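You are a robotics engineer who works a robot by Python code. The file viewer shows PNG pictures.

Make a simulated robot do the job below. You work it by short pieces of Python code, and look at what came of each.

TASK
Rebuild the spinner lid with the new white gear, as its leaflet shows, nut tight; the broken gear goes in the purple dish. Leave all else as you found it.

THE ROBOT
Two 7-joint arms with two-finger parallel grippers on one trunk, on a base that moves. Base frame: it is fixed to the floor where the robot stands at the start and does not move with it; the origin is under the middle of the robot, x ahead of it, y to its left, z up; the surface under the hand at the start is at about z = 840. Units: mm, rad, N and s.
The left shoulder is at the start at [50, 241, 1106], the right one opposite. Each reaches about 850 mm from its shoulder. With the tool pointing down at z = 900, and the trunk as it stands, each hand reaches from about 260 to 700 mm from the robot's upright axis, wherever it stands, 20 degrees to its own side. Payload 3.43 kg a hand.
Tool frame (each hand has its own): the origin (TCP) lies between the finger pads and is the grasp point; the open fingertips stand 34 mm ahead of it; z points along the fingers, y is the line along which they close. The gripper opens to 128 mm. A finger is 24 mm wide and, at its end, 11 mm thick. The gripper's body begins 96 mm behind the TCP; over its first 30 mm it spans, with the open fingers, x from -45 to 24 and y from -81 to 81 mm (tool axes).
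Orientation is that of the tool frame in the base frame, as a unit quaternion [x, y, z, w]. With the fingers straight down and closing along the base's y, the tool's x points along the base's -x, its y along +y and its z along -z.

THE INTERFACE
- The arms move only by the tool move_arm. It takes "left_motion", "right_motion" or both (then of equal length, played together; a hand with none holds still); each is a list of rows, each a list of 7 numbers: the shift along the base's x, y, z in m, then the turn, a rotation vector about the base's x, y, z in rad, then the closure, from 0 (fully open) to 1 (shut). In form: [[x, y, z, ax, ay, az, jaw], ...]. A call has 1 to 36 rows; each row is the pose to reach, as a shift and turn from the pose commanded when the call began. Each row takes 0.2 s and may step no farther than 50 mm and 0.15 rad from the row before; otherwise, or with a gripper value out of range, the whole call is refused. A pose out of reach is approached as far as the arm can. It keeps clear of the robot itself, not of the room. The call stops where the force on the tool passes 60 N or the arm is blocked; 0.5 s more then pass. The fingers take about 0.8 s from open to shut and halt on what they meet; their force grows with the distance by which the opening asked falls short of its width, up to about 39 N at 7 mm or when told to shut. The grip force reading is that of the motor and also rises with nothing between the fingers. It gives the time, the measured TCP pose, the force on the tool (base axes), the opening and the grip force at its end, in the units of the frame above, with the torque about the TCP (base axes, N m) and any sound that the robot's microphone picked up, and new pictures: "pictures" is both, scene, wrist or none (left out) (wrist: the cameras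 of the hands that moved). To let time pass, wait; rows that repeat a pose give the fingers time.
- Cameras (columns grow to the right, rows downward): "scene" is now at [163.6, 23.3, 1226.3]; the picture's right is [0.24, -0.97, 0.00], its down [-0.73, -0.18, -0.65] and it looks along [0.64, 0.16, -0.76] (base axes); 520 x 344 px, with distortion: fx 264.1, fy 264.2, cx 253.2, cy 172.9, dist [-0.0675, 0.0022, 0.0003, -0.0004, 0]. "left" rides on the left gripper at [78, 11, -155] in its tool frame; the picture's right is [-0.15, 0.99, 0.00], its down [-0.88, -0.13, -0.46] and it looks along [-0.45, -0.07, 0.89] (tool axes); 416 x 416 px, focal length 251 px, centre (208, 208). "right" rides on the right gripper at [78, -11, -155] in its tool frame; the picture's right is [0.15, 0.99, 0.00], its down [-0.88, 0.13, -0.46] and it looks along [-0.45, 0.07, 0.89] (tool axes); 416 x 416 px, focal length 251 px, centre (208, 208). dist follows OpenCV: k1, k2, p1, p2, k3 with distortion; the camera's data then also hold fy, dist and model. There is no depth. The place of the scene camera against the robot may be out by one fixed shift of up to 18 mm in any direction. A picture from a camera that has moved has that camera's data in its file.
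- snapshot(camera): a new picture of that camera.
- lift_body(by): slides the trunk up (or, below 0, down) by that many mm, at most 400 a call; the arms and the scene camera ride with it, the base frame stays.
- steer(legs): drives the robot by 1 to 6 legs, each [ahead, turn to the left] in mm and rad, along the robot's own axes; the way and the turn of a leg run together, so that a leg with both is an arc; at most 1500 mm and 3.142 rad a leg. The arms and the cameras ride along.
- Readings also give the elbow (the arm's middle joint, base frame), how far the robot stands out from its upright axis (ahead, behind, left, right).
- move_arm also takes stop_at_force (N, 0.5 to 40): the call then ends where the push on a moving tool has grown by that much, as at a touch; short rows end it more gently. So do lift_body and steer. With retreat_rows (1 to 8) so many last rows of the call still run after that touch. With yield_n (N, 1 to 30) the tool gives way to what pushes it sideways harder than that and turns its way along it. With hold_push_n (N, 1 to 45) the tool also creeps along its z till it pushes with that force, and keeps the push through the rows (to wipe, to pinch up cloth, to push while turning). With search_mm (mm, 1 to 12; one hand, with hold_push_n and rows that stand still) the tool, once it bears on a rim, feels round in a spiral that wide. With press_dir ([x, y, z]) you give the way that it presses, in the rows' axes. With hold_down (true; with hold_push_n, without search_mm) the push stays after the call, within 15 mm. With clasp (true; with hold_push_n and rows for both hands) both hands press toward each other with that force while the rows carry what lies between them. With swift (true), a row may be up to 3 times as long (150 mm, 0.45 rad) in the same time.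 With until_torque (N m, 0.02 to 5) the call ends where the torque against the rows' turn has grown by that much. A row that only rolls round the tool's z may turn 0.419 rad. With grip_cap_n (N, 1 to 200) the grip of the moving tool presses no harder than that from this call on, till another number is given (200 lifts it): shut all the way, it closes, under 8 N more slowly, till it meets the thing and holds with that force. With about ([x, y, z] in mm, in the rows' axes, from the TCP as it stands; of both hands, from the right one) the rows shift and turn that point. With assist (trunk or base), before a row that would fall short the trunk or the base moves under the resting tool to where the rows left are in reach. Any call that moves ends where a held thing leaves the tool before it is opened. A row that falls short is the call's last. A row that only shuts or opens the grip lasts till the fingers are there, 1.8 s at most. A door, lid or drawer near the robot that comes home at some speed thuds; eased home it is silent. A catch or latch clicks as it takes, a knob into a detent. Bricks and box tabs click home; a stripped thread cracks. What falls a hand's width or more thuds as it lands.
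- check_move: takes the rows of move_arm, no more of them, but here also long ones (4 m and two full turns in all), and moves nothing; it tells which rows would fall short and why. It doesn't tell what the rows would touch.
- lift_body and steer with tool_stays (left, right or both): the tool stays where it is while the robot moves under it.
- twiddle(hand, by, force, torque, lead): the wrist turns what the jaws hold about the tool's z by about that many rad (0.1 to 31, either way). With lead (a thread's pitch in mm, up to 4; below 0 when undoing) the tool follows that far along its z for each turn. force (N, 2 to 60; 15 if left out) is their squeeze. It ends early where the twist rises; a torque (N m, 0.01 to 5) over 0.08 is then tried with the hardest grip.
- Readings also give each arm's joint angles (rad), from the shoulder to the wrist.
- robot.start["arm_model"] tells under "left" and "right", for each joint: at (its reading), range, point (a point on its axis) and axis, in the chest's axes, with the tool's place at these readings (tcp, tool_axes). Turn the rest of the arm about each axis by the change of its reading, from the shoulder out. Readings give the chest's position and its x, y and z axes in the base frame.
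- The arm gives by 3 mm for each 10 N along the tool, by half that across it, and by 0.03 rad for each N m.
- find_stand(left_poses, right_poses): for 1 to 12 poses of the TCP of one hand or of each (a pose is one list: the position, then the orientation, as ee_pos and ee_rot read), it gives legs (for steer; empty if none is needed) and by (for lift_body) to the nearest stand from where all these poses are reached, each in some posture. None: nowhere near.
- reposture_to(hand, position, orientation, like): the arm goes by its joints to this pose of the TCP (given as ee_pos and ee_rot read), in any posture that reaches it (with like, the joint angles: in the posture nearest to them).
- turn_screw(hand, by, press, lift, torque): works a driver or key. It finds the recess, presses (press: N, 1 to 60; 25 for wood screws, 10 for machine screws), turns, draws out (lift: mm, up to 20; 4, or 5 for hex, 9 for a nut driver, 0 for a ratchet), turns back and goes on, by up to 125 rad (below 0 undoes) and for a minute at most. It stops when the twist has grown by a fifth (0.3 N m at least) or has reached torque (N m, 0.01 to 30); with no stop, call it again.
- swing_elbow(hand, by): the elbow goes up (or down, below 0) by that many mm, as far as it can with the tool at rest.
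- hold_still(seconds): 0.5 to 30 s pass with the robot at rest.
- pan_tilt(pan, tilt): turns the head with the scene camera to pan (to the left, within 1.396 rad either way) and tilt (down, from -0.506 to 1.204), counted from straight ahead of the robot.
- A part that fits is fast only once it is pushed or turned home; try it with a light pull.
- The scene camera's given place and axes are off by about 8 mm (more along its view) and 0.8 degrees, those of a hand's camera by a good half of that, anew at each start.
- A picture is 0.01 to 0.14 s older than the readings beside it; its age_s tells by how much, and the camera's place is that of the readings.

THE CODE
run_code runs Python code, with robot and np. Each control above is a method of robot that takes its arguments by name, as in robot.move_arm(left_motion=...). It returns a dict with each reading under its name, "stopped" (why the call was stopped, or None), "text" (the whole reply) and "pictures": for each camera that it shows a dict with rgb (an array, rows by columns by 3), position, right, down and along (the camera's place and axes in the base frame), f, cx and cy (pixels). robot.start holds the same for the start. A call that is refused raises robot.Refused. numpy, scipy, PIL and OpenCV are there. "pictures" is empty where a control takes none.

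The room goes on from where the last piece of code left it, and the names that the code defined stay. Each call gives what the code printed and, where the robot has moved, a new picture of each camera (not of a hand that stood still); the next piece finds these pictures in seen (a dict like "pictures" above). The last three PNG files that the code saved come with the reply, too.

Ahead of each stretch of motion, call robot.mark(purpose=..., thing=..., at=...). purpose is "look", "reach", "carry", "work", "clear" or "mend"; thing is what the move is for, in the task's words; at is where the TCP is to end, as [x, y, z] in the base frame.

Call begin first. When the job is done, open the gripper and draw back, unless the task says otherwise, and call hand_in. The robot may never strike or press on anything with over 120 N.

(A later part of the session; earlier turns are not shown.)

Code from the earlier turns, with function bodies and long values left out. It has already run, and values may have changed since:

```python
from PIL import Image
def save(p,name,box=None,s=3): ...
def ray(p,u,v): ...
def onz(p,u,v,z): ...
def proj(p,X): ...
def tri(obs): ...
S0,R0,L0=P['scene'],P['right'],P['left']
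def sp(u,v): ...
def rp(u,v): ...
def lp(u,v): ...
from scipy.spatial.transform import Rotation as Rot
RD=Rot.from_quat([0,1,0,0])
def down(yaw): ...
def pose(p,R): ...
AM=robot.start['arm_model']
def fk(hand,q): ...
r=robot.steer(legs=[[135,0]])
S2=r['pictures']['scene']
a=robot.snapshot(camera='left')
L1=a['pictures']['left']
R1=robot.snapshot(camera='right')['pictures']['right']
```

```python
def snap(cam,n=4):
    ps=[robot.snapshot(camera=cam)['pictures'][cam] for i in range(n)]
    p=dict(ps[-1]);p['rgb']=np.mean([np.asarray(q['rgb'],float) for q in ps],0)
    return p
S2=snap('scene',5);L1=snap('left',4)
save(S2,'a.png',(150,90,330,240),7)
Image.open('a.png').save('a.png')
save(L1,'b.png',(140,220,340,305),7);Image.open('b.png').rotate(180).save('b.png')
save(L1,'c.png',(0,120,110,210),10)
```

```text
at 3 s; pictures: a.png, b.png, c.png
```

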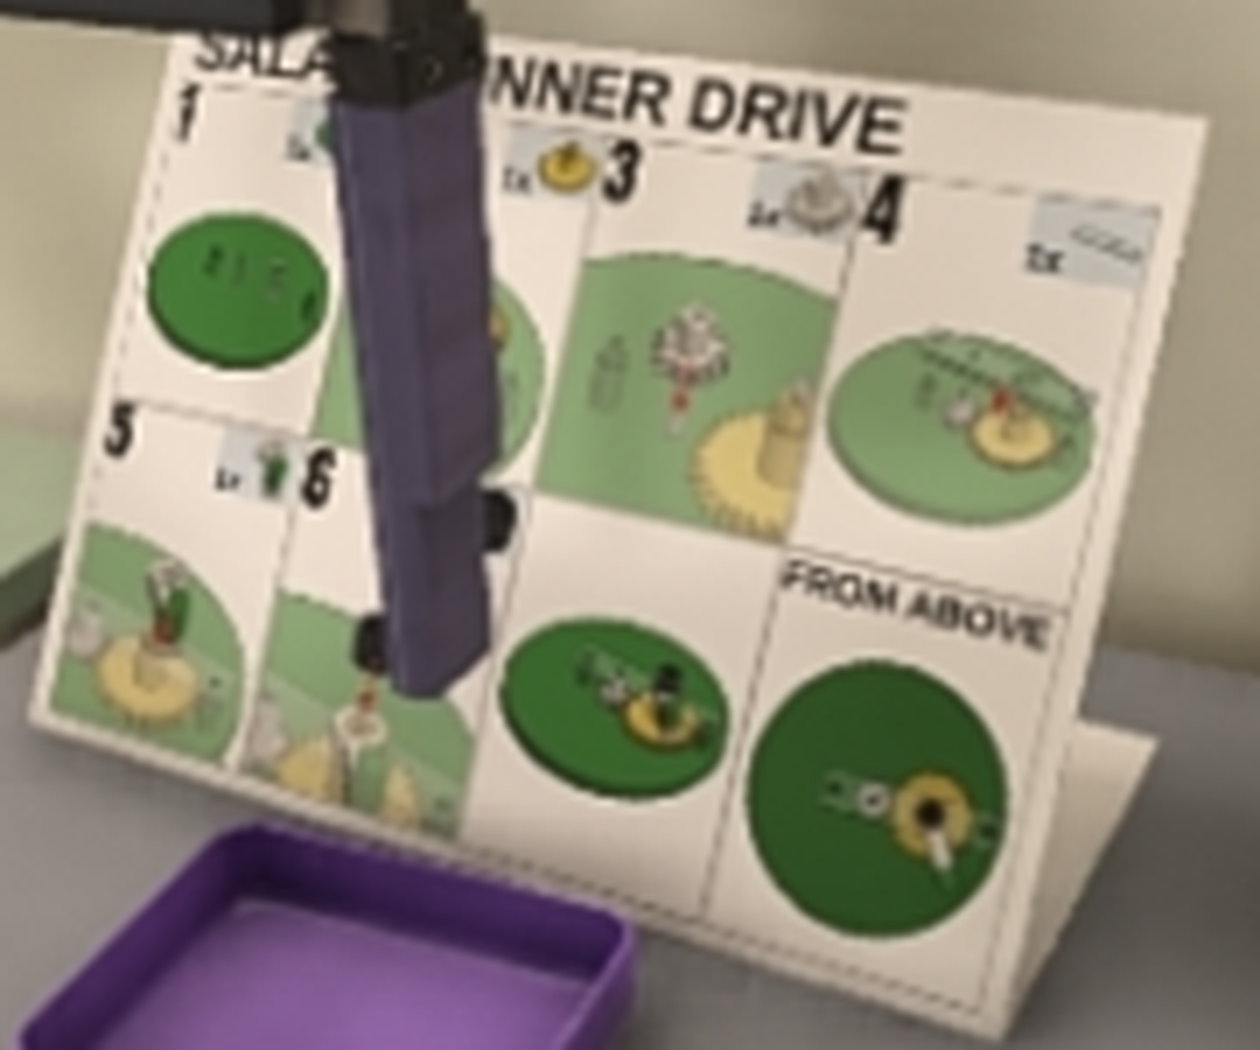

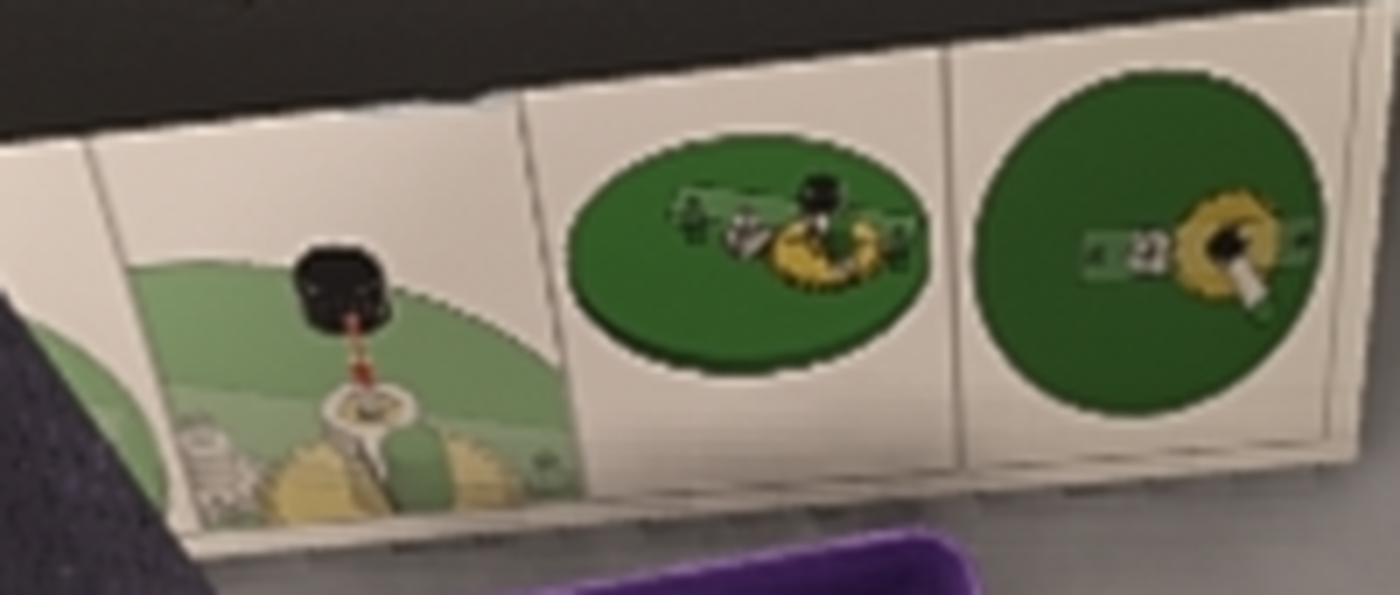

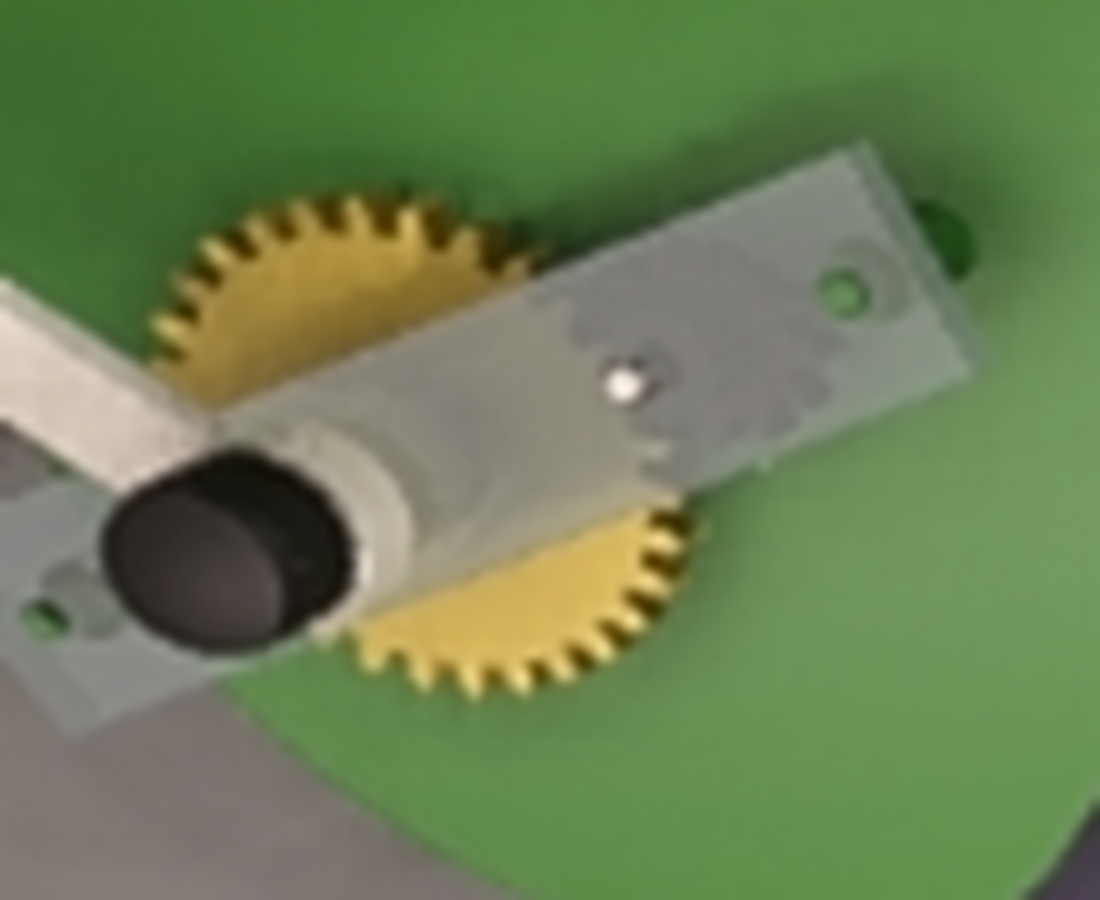

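```python
robot.mark(purpose="look",thing="spinner lid",at=[557,-114,1019])
r=robot.pan_tilt(pan=0.2,tilt=0.95);last=r
print(r['text'])
S3=snap('scene',4);R1=snap('right',4)
print({k:v for k,v in S3.items() if k!='rgb'})
print({k:v for k,v in R1.items() if k!='rgb'})
def crop(p,name,box,s,pts=None,gamma=1.0,lines=None):
    a=np.clip(np.asarray(p['rgb'],float),0,255);a=255*(a/255)**gamma
    im=Image.fromarray(a.astype(np.uint8)).crop(box)
    im=im.resize((int(im.width*s),int(im.height*s)),Image.BICUBIC)
    from PIL import ImageDraw
    d=ImageDraw.Draw(im)
    st=10 if s>=6 else 20 if s>=3 else 50
    for u in range((box[0]//st+1)*st,box[2],st):
        x=(u+0.5-box[0])*s;d.line([x,0,x,8],fill=(255,255,0));d.text((x+2,8),str(u),fill=(255,255,0))
    for v in range((box[1]//st+1)*st,box[3],st):
        y=(v+0.5-box[1])*s;d.line([0,y,8,y],fill=(255,255,0));d.text((10,y-5),str(v),fill=(255,255,0))
    if pts is not None:
        for u,v in pts:
            x=(u+0.5-box[0])*s;y=(v+0.5-box[1])*s;d.ellipse([x-1.5,y-1.5,x+1.5,y+1.5],fill=(255,0,0))
    im.save(name)
    return lambda x,y:(box[0]+x/s-0.5,box[1]+y/s-0.5)
cS3=crop(S3,'a.png',(190,110,350,220),8)
cR1=crop(R1,'b.png',(270,95,416,220),8)
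cS2=crop(S2,'c.png',(255,275,395,344),9)
```

```text
time_s: 4.1
left_ee_pos: [581.2, 298.0, 1098.7]
left_ee_rot: [-0.001, 1.0, -0.001, 0.0]
left_wrist_force: [0.1, 0.8, 0.2]
left_moment: [0.0, 0.01, 0.02]
left_gripper_width: 127.9
left_grip_force: 0.0
left_joint angles: [-0.555, 2.393, 0.82, 1.557, 2.243, -1.642, 0.555]
left_elbow: [318.4, 443.4, 1300.6]
right_ee_pos: [557.3, -114.4, 1019.5]
right_ee_rot: [-0.001, 1.0, 0.001, 0.0]
right_wrist_force: [-0.1, -0.5, 1.0]
right_moment: [0.0, -0.01, 0.01]
right_gripper_width: 128.0
right_grip_force: 0.1
right_joint angles: [1.646, 0.499, -1.182, 1.744, -1.421, 1.976, -1.854]
right_elbow: [463.8, -373.3, 1135.1]
trunk travel left (down, up): [-277.0, 124.0]
robot x, y, heading: [134.4, 1.0, 0.0]
stands out: [495.0, 280.0, 516.0, 440.0]
chest position: [133.4, 0.7, 1105.7]
chest axes: [[1.0, 0.0017, 0.0], [-0.0017, 1.0, 0.0], [0.0, 0.0, 1.0]]
head pan, tilt: [0.199, 0.949]
{'position': array([ 290.6,   18. , 1217.7]), 'right': array([ 0.2001, -0.9798,  0.    ]), 'down': array([-0.7969, -0.1628, -0.5818]), 'along': array([ 0.5701,  0.1164, -0.8133]), 'f': 264.1, 'cx': 253.2, 'cy': 172.9, 'fy': 264.2, 'dist': array([-0.0675,  0.0022,  0.0003, -0.0004,  0.    ]), 'model': 'radial', 'age_s': 0.088}
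{'position': array([ 480.6, -126. , 1175.7]), 'right': array([-1.479e-01,  9.890e-01,  8.000e-04]), 'down': array([0.8808, 0.1314, 0.4549]), 'along': array([ 0.4498,  0.068 , -0.8905]), 'f': 251.3, 'cx': 208.0, 'cy': 208.0, 'age_s': 0.08}
at 4 s; pictures: scene, a.png, b.png, c.png
```

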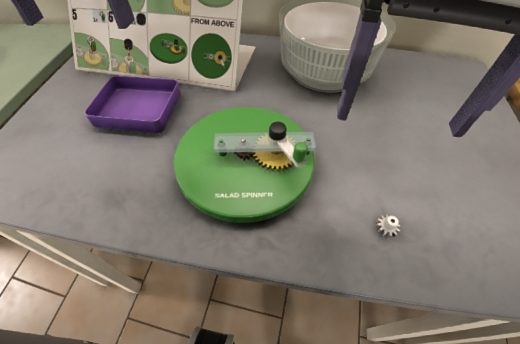

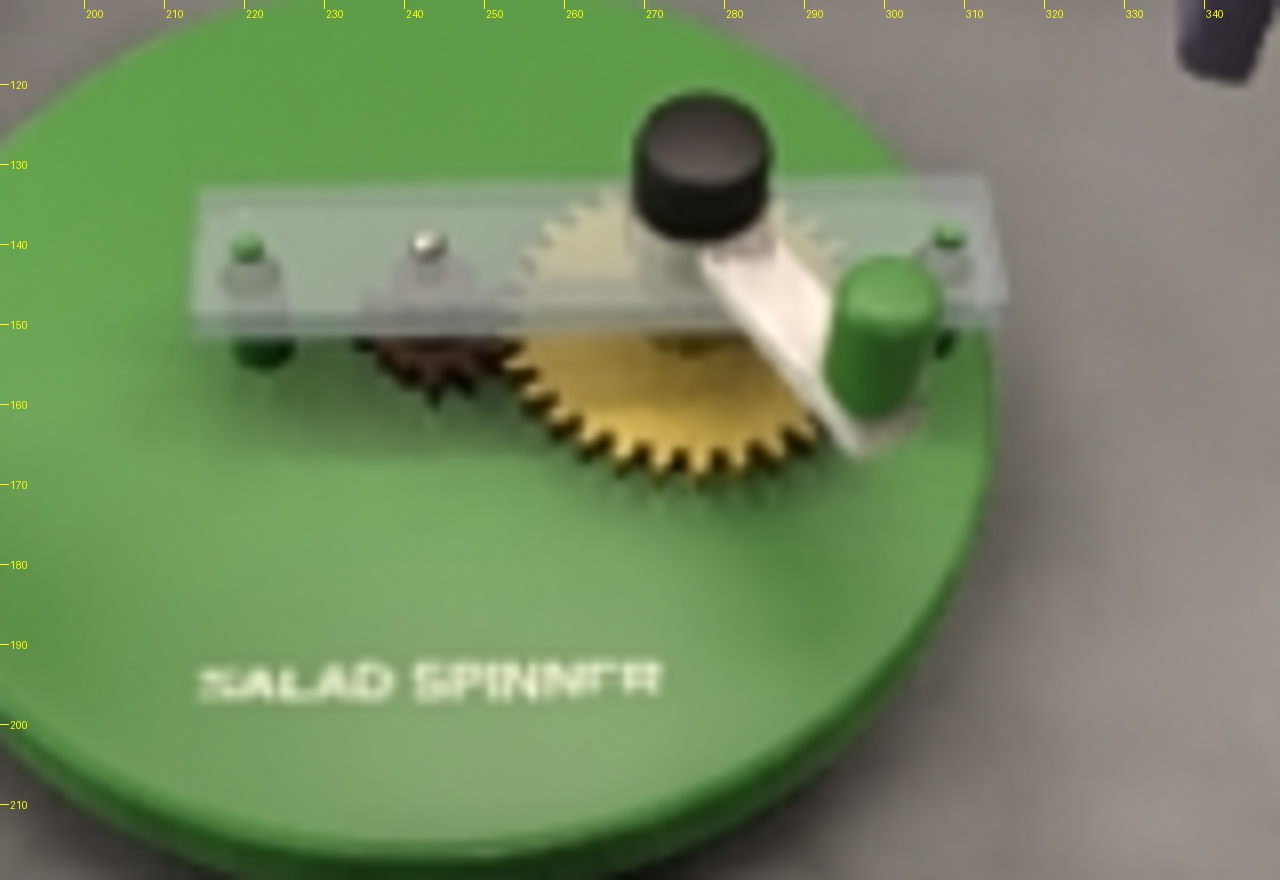

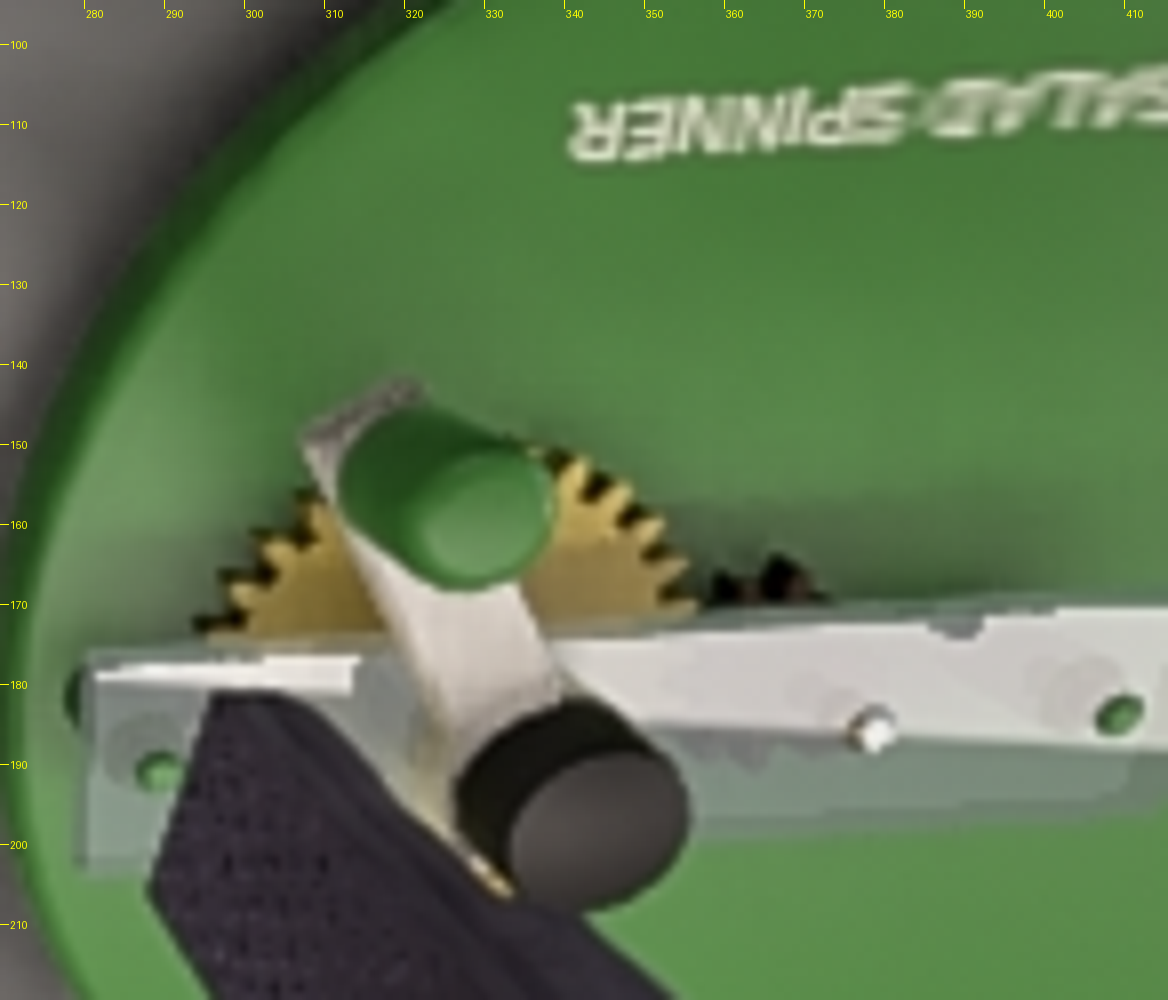

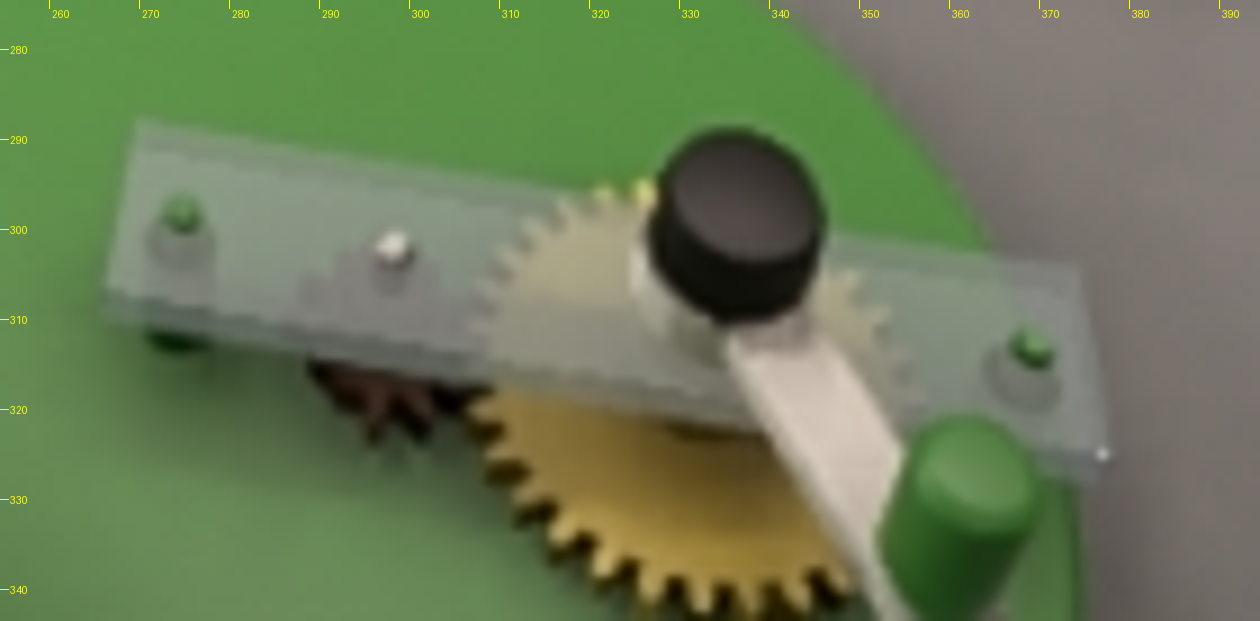

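```python
def montage(items,name,cols=2):
    ims=[];fs=[]
    for it in items:
        fs.append(crop(it[0],'/tmp/_t.bmp',it[1],it[2],*(it[3:])));ims.append(Image.open('/tmp/_t.bmp').copy())
    w=max(i.width for i in ims);h=max(i.height for i in ims);rows=(len(ims)+cols-1)//cols
    M=Image.new('RGB',(w*cols,h*rows))
    for k,i in enumerate(ims): M.paste(i,((k%cols)*w,(k//cols)*h))
    M.save(name)
    def f(x,y):
        k=int(y//h)*cols+int(x//w);return fs[k](x%w,y%h)
    return f
def toolpts(r,hand,X):
    return np.array(r[hand+'_ee_pos'])+Rot.from_quat(r[hand+'_ee_rot']).apply(X)
tips=[[sx*12,sy*64,34] for sx in (1,-1) for sy in (1,-1)]
pr=proj(R1,toolpts(last,'right',tips));pl=proj(L1,toolpts(last,'left',tips))
print(pr,pl)
m1=montage([(R1,(100,145,150,195),10,pr,0.7),(R1,(275,170,325,220),10,pr,0.7),(L1,(100,180,150,230),10,pl,0.7),(L0,(275,155,325,205),10,pl,0.7)],'a.png')
m2=montage([(R0,(152,160,202,210),10),(R1,(162,53,212,103),10),(S3,(364,200,414,250),10),(S0,(368,167,418,217),10)],'b.png')
for p,r_,h in [(R0,robot.start,'right'),(R1,last,'right'),(L0,robot.start,'left'),(L1,last,'left')]:
    Rt=Rot.from_quat(r_[h+'_ee_rot'])
    print(Rt.inv().apply(p['position']-np.array(r_[h+'_ee_pos'])).round(2),Rt.inv().apply([p['right'],p['down'],p['along']]).round(4).tolist())
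print(last['right_ee_pos'],last['right_ee_rot'])
```

```text
[[288.42374626 183.72916937]
 [128.7530215  161.16392662]
 [280.26241276 209.75511295]
 [128.63478819 189.43028495]] [[285.91665353 165.41072434]
 [126.17756985 187.79192519]
 [286.07778898 193.45271686]
 [134.39805628 213.64507766]]
[  77.5   -11.79 -157.22] [[0.1486, 0.9889, -0.0004], [-0.8808, 0.1322, -0.4546], [-0.4496, 0.068, 0.8906]]
[  76.72  -11.13 -156.22] [[0.1459, 0.9893, 0.0012], [-0.8811, 0.1305, -0.4546], [-0.4499, 0.0653, 0.8906]]
[  78.1    12.69 -153.73] [[-0.1456, 0.9893, -0.0035], [-0.8804, -0.1312, -0.4557], [-0.4513, -0.0633, 0.8901]]
[  79.48   12.15 -154.62] [[-0.1451, 0.9894, -0.0032], [-0.881, -0.1307, -0.4545], [-0.4502, -0.0631, 0.8906]]
[557.3, -114.4, 1019.5] [-0.001, 1.0, 0.001, 0.0]
at 4 s; pictures: a.png, b.png
```

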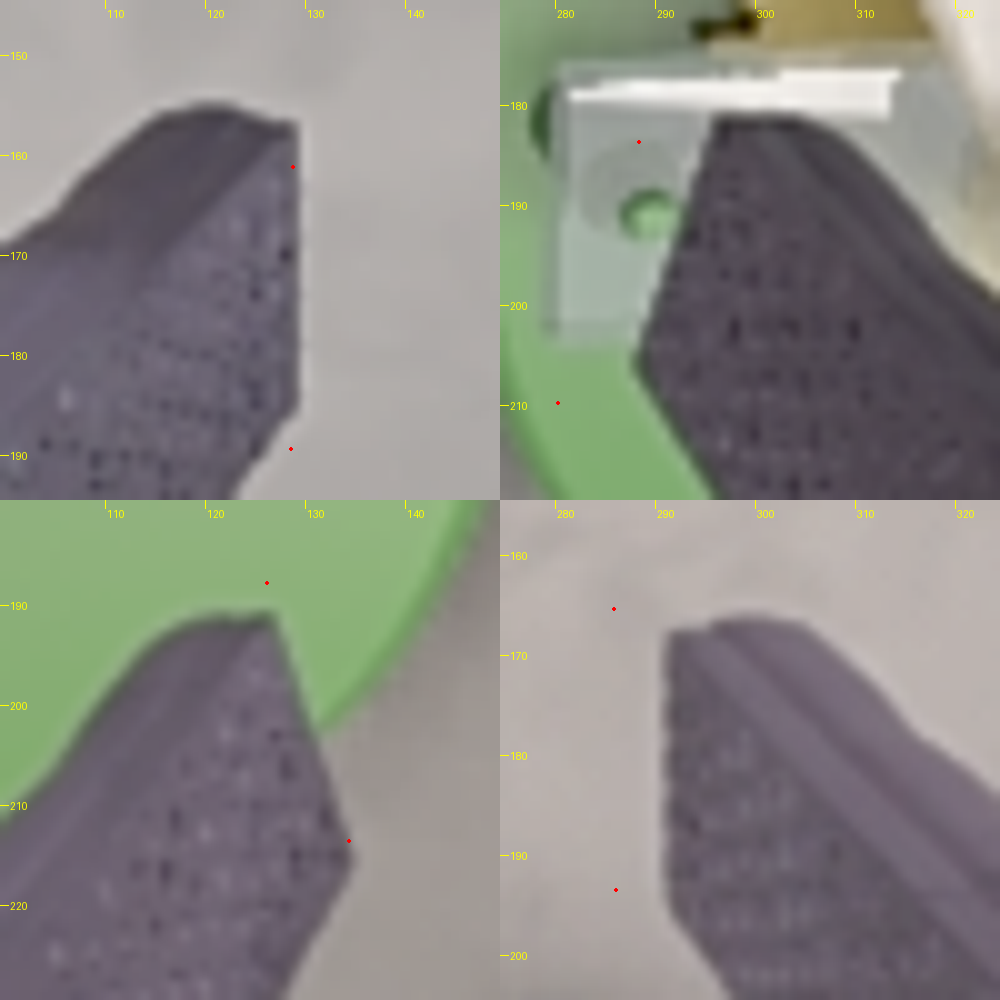

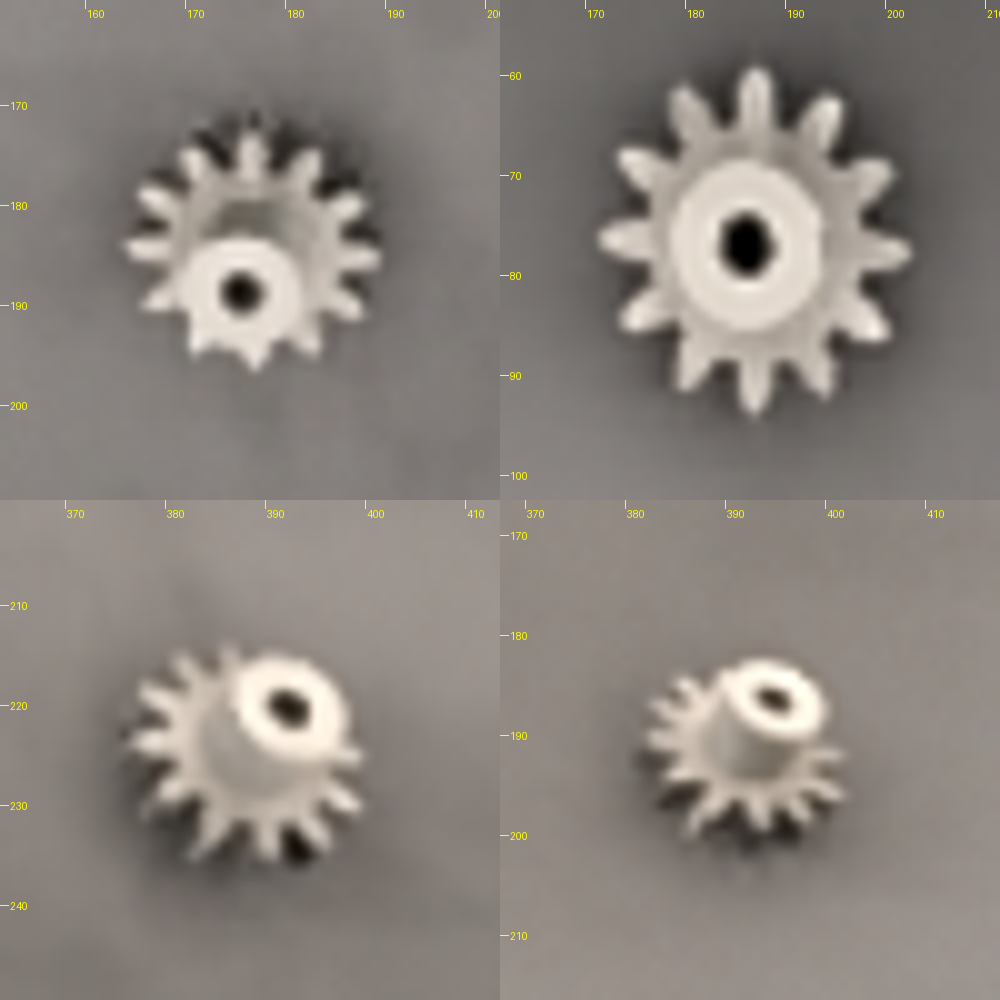

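```python
from scipy.optimize import least_squares
V={'S0':('scene',S0),'S2':('scene',S2),'S3':('scene',S3),'R0':('right',R0),'R1':('right',R1),'L0':('left',L0),'L1':('left',L1)}
OBS=[]
def ob(v,n,uv,s=0.4): OBS.append((v,n,float(uv[0]),float(uv[1]),s))
for n,xy in dict(N=(703,141),K=(889,287),PL=(247,247),PP=(427,243),PR=(949,236)).items(): ob('S3',n,cS3(*xy))
for n,xy in dict(N=(600,833),K=(482,527),PL=(1122,714),PP=(876,732),PR=(162,775)).items(): ob('R1',n,cR1(*xy))
for n,xy in dict(N=(740,195),K=(976,476),PL=(181,211),PP=(393,246),PR=(1033,345)).items(): ob('S2',n,cS2(*xy))
for n,xy in dict(N=(192,570),PL=(840,295),PP=(622,383),PR=(41,620)).items(): ob('L1',n,(xy[0]/10-0.5,120+xy[1]/10-0.5))
ob('R0','K',rp(360,644)[1:],0.6);ob('R0','PR',rp(197,699)[1:]);ob('L0','K',lp(122,598)[1:],0.6);ob('L0','PR',lp(263,674)[1:])
ob('S0','K',sp(877,487)[1:],0.6);ob('S0','N',sp(797,439)[1:],0.6);ob('S0','PP',sp(680,487)[1:],0.6);ob('S0','PL',sp(606,486)[1:],0.6)
ob('R0','W',m2(241,292),.25);ob('R1','W',m2(747,245),.25);ob('S3','W',m2(290,709),.25);ob('S0','W',m2(774,699),.25)
ob('R0','Wa',m2(125,247));ob('R1','Wa',m2(600,238));ob('R0','Wb',m2(381,260));ob('R1','Wb',m2(910,254));ob('R0','Wc',m2(251,133));ob('R1','Wc',m2(757,68));ob('S3','Wb',m2(131,741),.6)
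TIP={'right':[([12,64,34],m1(716,117)),([12,-64,34],m1(299,122)),([-12,64,34],m1(635,365)),([-12,-64,34],m1(300,410))],
     'left':[([12,64,34],m1(665,631)),([12,-64,34],m1(274,611)),([-12,64,34],m1(665,906)),([-12,-64,34],m1(355,860))]}
NOM={'right':(np.array([78,-11,-155.]),Rot.from_matrix(np.array([[0.147,0.989,0],[-0.881,0.131,-0.4546],[-0.4497,0.0667,0.8906]]).T)),
     'left':(np.array([78,11,-155.]),Rot.from_matrix(np.array([[-0.1454,0.9893,-0.0033],[-0.8807,-0.131,-0.455],[-0.4507,-0.0632,0.8903]]).T))}
def camR(p): return Rot.from_matrix(np.array([p['right'],p['down'],p['along']]).T)
def mk(p,pos,R):
    q=dict(p);M=R.as_matrix();q.update(position=pos,right=M[:,0],down=M[:,1],along=M[:,2]);return q
def corr(p,e):
    R=camR(p);return mk(p,np.array(p['position'])+R.apply(e[:3]),R*Rot.from_rotvec(e[3:]/1000))
CAL={c:np.zeros(6) for c in ('scene','left','right')};PT={};DV={}
def toolcam(h,e=None): return corr(mk({'f':251.3,'cx':207.5,'cy':207.5},*NOM[h]),CAL[h] if e is None else e)
def fix(p):
    if 'dist' not in p: p=dict(p,cx=207.5,cy=207.5)
    return p
def view(v): return corr(fix(V[v][1]),CAL[V[v][0]]+DV.get(v,np.zeros(6)))
def BA(verbose=True):
    names=sorted({o[1] for o in OBS});vs=sorted({o[0] for o in OBS});cs=list(CAL)
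    for n in names:
        if n not in PT: PT[n]=tri([(view(o[0]),o[2],o[3]) for o in OBS if o[1]==n])[0]
    x0=np.concatenate([CAL[c] for c in cs]+[DV.get(v,np.zeros(6)) for v in vs]+[PT[n] for n in names])
    by={v:[o for o in OBS if o[0]==v] for v in vs}
    def un(x): return {c:x[6*i:6*i+6] for i,c in enumerate(cs)},{v:x[18+6*i:24+6*i] for i,v in enumerate(vs)},{n:x[18+6*len(vs)+3*i:21+6*len(vs)+3*i] for i,n in enumerate(names)}
    def res(x):
        C,D,X=un(x);out=[]
        for v in vs:
            q=corr(fix(V[v][1]),C[V[v][0]]+D[v]);o=by[v]
            out.append(((proj(q,[X[a[1]] for a in o])-[a[2:4] for a in o])/np.array([[a[4]] for a in o])).ravel())
            k=2 if v.endswith('0') and len(v)==2 else 1
            out.append(D[v]/(k*np.array([.4,.4,.4,1.2,1.2,1.2])))
        for h in TIP: out.append(((proj(toolcam(h,C[h]),[t[0] for t in TIP[h]])-[t[1] for t in TIP[h]])/0.5).ravel())
        for c in cs: out.append(C[c]/(np.array([9,9,12,9,9,9]) if c=='scene' else np.array([3,3,4,5,5,5])))
        return np.concatenate(out)
    s=least_squares(res,x0,loss='soft_l1',f_scale=2);C,D,X=un(s.x);CAL.update(C);DV.update(D);PT.update(X)
    sd=np.sqrt(np.diag(np.linalg.pinv(s.jac.T@s.jac)));Cs,_,Xs=un(sd)
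    if verbose:
        print('cost',s.cost,len(s.fun)-len(x0))
        for c in cs: print(c,CAL[c].round(1),Cs[c].round(1))
        for n in names: print(n,PT[n].round(1),Xs[n].round(1),[(o[0],*(proj(view(o[0]),PT[n])[0]-o[2:4]).round(1).tolist()) for o in OBS if o[1]==n])
        for h in TIP: print(h,(proj(toolcam(h),[t[0] for t in TIP[h]])-[t[1] for t in TIP[h]]).round(1).tolist())
np.set_printoptions(suppress=True,linewidth=200)
BA()
```

```text
cost 21.753965058779194 65
scene [ 5.4  4.7  9.  -4.7 -3.2  5.1] [2.4 2.5 1.2 5.6 5.4 3. ]
left [-0.6 -4.6  4.5 -2.2 -5.1 -2.1] [0.9 0.9 0.6 4.1 4.1 2.5]
right [-3.9  2.5  8.2 -4.  -2.3  1.8] [0.9 0.9 0.6 4.3 4.1 2.6]
K [539.7  -2.5 934.2] [0.7 0.7 1.3] [('S3', 0.1, 0.5), ('R1', 0.1, -0.2), ('S2', 0.1, -0.7), ('R0', -0.2, 0.2), ('L0', 0.2, -0.0), ('S0', -0.2, 0.0)]
N [580.9  35.2 922.6] [0.8 0.8 1.2] [('S3', -0.1, -0.1), ('R1', 0.0, -0.0), ('S2', 0.1, -0.0), ('L1', -0.0, 0.1), ('S0', -0.0, 0.3)]
PL [562.2 122.1 894.4] [0.9 0.9 1.4] [('S3', 0.0, 0.0), ('R1', -0.0, 0.1), ('S2', -0.2, 0.2), ('L1', -0.1, 0.0), ('S0', -0.0, -0.1)]
PP [569.7  87.  895.1] [0.9 0.9 1.3] [('S3', 0.0, -0.1), ('R1', -0.1, -0.1), ('S2', -0.2, 0.1), ('L1', 0.0, -0.0), ('S0', 0.1, -0.4)]
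PR [592.1 -14.7 894.9] [1.  0.8 1.5] [('S3', -0.2, -0.1), ('R1', -0.1, 0.1), ('S2', -0.1, 0.2), ('L1', 0.0, 0.1), ('R0', 0.1, -0.0), ('L0', -0.2, 0.0)]
W [ 489.9 -152.   860.9] [0.8 0.7 1.8] [('R0', 0.1, -0.0), ('R1', 0.0, 0.0), ('S3', 0.0, -0.0), ('S0', 0.1, 0.0)]
Wa [ 491.7 -169.7  846.8] [0.9 0.9 2.6] [('R0', -0.1, -0.0), ('R1', 0.1, 0.0)]
Wb [ 488.2 -134.5  846.8] [0.9 0.8 2.2] [('R0', -0.0, -0.2), ('R1', 0.1, 0.1), ('S3', 0.3, -0.1)]
Wc [ 472.5 -153.8  847.3] [0.9 0.8 2.5] [('R0', -0.0, -0.0), ('R1', 0.0, 0.0)]
right [[0.3, -1.3], [0.1, -0.3], [-0.6, 1.2], [-0.1, 0.6]]
left [[-0.1, -0.5], [0.1, -0.9], [-0.2, 0.6], [0.3, 0.5]]
at 4 s; pictures: none, as the robot has not moved
```

```python
TH=0.215;U=np.array([-np.sin(TH),np.cos(TH),0]);Wv=np.array([np.cos(TH),np.sin(TH),0]);Z=np.array([0,0,1.])
print('text R',tri([(view('S3'),*cS3(642,679)),(view('R1'),*cR1(592,132)),(view('L1'),40/2.5,275/2.5)]))
def circ(c,r,z,n=48): return np.array([[c[0]+r*np.cos(a),c[1]+r*np.sin(a),z] for a in np.linspace(0,2*np.pi,n,endpoint=False)])
pts=np.vstack([circ(PT['PP'],115,862,90),circ(PT['PP'],115,845,90),circ(PT['N'],12,922.6,24),circ(PT['N'],12,908,24)])
crop(S3,'a.png',(165,100,325,230),7,proj(view('S3'),pts))
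crop(L1,'b.png',(0,55,165,230),6,proj(view('L1'),pts))
CMD={'right':[np.array([557.2,-114.3,1019.4]),down(0.0017),0.0],'left':[np.array([581.1,298.0,1098.6]),down(0.0017),0.0]}
def jw(w): return float(np.clip(1-w/128,0,1))
from scipy.interpolate import PchipInterpolator
def path(h,pos=None,R=None,w=None,via=(),n=None,vmax=38,wmax=0.13,jspan=(0,1),rspan=(0,1),blend=25):
    p0,R0_,j0=CMD[h];pos=p0 if pos is None else np.array(pos,float);R=R0_ if R is None else R;j1=j0 if w is None else jw(w)
    Q=[p0]+[np.array(v,float) for v in via]+[pos];D=[Q[0]]
    for i in range(1,len(Q)-1):
        a,b,c=Q[i-1],Q[i],Q[i+1];la=np.linalg.norm(b-a);lc=np.linalg.norm(c-b)
        A=b+(a-b)/la*min(blend,la*0.45);C=b+(c-b)/lc*min(blend,lc*0.45)
        D+=[(1-t)**2*A+2*t*(1-t)*b+t*t*C for t in np.linspace(0,1,9)]
    D=np.array(D+[Q[-1]]);s=np.r_[0,np.cumsum(np.linalg.norm(np.diff(D,axis=0),axis=1))];L=s[-1]
    rv=(R*R0_.inv()).as_rotvec()
    def make(n):
        t=np.arange(1,n+1)/n;e=0.25*t+0.75*(3*t**2-2*t**3)
        Pp=np.stack([np.interp(e*L,s,D[:,k]) for k in range(3)],1) if L>1e-6 else np.tile(p0,(n,1))
        er=np.clip((e-rspan[0])/(rspan[1]-rspan[0]),0,1);ej=np.clip((t-jspan[0])/(jspan[1]-jspan[0]),0,1)
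        return np.c_[(Pp-p0)/1000,np.outer(er,rv),j0+(j1-j0)*ej]
    if n is None:
        for n in range(2,37):
            d=np.diff(np.vstack([np.zeros(7),make(n)]),axis=0)
            if np.linalg.norm(d[:,:3],axis=1).max()*1000<=vmax and np.linalg.norm(d[:,3:6],axis=1).max()<=wmax: break
    return make(n)
def plan(**hs):
    rows={h:path(h,**a) for h,a in hs.items()};n=max(len(v) for v in rows.values())
    return {h:path(h,**dict(a,n=n)) for h,a in hs.items()}
def show(r,hs=('left','right')):
    print('t',r['time_s'],'stopped',r['stopped'],'chest',r['chest position'])
    for h in hs:
        e=(Rot.from_quat(r[h+'_ee_rot'])*CMD[h][1].inv()).as_rotvec()
        print(' ',h,r[h+'_ee_pos'],'d',(np.array(r[h+'_ee_pos'])-CMD[h][0]).round(1),e.round(3),'F',r[h+'_wrist_force'],'M',r[h+'_moment'],'w',r[h+'_gripper_width'],'g',r[h+'_grip_force'],'q',r[h+'_joint angles'])
    known=('time_s','left_','right_','trunk','robot x','stands','chest','head pan')
    for l in r['text'].split('\n'):
        if l and (not l.startswith(known) or 'mean' in l): print('  |',l)
def run(rows,**kw):
    global last
    r=robot.move_arm(**{h+'_motion':np.asarray(v).tolist() for h,v in rows.items()},**kw);last=r
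    for h,v in rows.items():
        v=np.asarray(v);CMD[h]=[CMD[h][0]+v[-1,:3]*1000,Rot.from_rotvec(v[-1,3:6])*CMD[h][1],float(v[-1,6])]
    show(r);return r
def chk(rows): print(robot.check_move(**{h+'_motion':np.asarray(v).tolist() for h,v in rows.items()})['text'])
def sync(h,rot=False):
    CMD[h][0]=np.array(last[h+'_ee_pos'],float)
    if rot: CMD[h][1]=Rot.from_quat(last[h+'_ee_rot'])
def camtool(p,h):
    R=camR(p)*NOM[h][1].inv();return np.array(p['position'])-R.apply(NOM[h][0]),R
YB=TH-np.pi/2
RL=Rot.from_rotvec(-Wv*np.radians(45))*down(YB);print(RL.as_matrix().T.round(2))
C0=PT['PP']*[1,1,0]
Lhold=C0+U*60+Z*862-RL.apply([12,0,34])
rows=plan(left=dict(pos=Lhold+Z*15,R=RL,w=84,via=[Lhold+Z*60+U*15]),right=dict(pos=[*PT['N'][:2],990],R=down(YB),w=46,via=[[578,10,1012]]))
print(len(rows['left']),Lhold);chk(rows)
```

```text
text R (array([498.73633895,  30.14260749, 862.53277783]), [array([ 0.2, -0.4]), array([-0.4,  0.6]), array([-0., -1.])])
[[-0.15  0.69 -0.71]
 [ 0.98  0.21 -0.  ]
 [ 0.15 -0.69 -0.71]]
17 [553.62045057 160.77954165 894.52691193]
every row is in reach
at 4 s; pictures: scene, a.png, b.png
```

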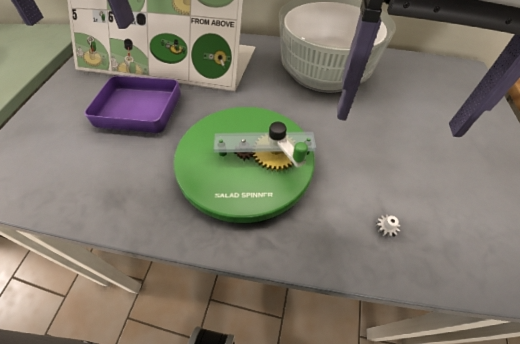

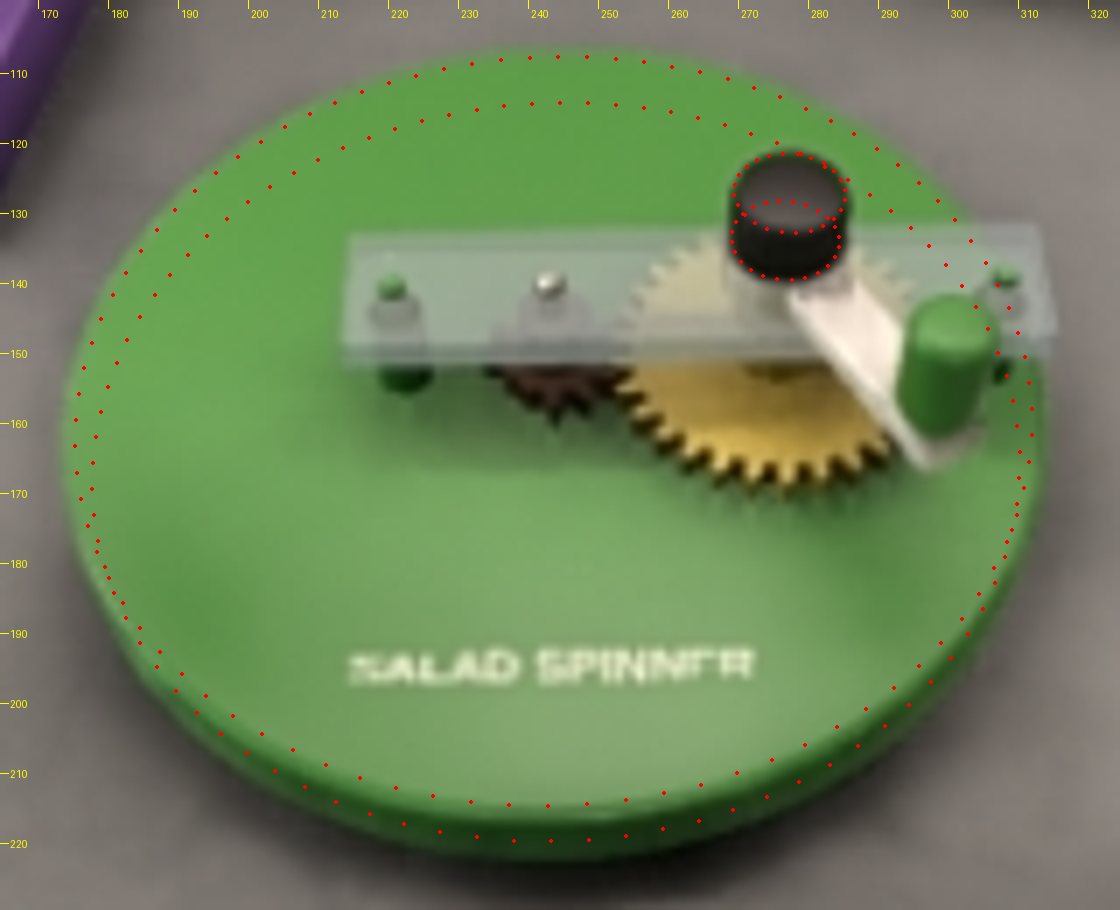

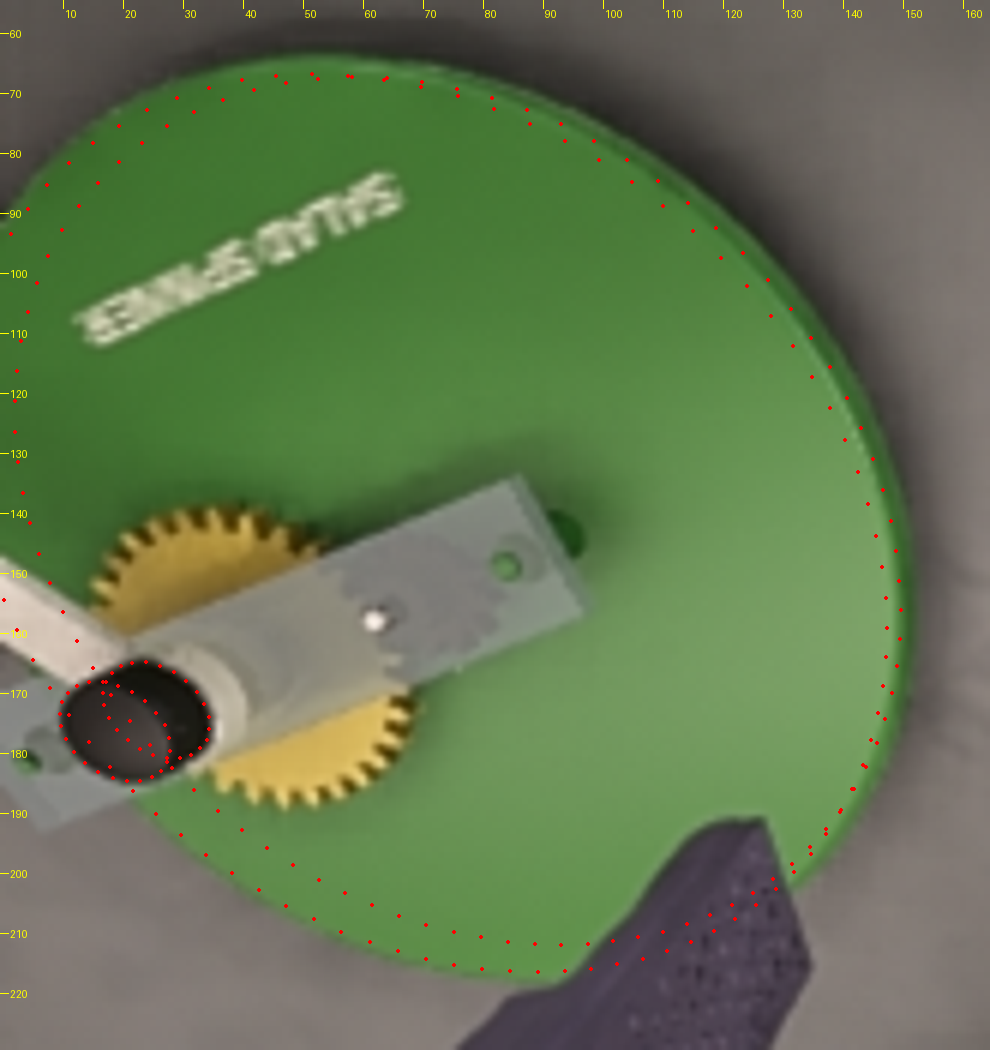

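```python
robot.mark(purpose="reach",thing="nut (left hand: spinner lid, to steady it)",at=[581,35,990])
r=run(rows)
R2=snap('right',3);L2=snap('left',3);S4=snap('scene',2)
for p,h in ((R2,'right'),(L2,'left')):
    a,b=camtool(p,h);print(h,a.round(1),(b*CMD[h][1].inv()).as_rotvec().round(4))
cR2=crop(R2,'a.png',(110,40,310,260),5);cL2=crop(L2,'b.png',(110,150,310,310),6)
```

```text
t 7.9 stopped None chest [133.6, -0.4, 1105.3]
  left [553.5, 162.4, 910.3] d [-0.1  1.6  0.8] [0.003 0.004 0.001] F [0.3, 0.9, 0.1] M [0.01, 0.0, 0.01] w 83.9 g 0.1 q [-0.967, 2.005, 0.752, 2.068, 2.334, -0.635, -0.963]
  right [582.6, 36.3, 989.8] d [ 1.7  1.1 -0.2] [0.001 0.004 0.003] F [0.5, 0.0, -0.9] M [-0.01, -0.02, 0.0] w 46.2 g 0.1 q [1.854, 0.079, -1.559, 1.351, -1.299, 1.667, -0.501]
  | left joints allow a turn about the tool's z of: [2.094, -4.363]
  | right joints allow a turn about the tool's z of: [4.014, -2.443]
right [582.1  35.  989.2] [-0.0005  0.0047  0.0018]
left [552.4 162.1 910.9] [ 0.0009  0.0056 -0.0005]
at 8 s; pictures: scene, right, left, a.png, b.png
```

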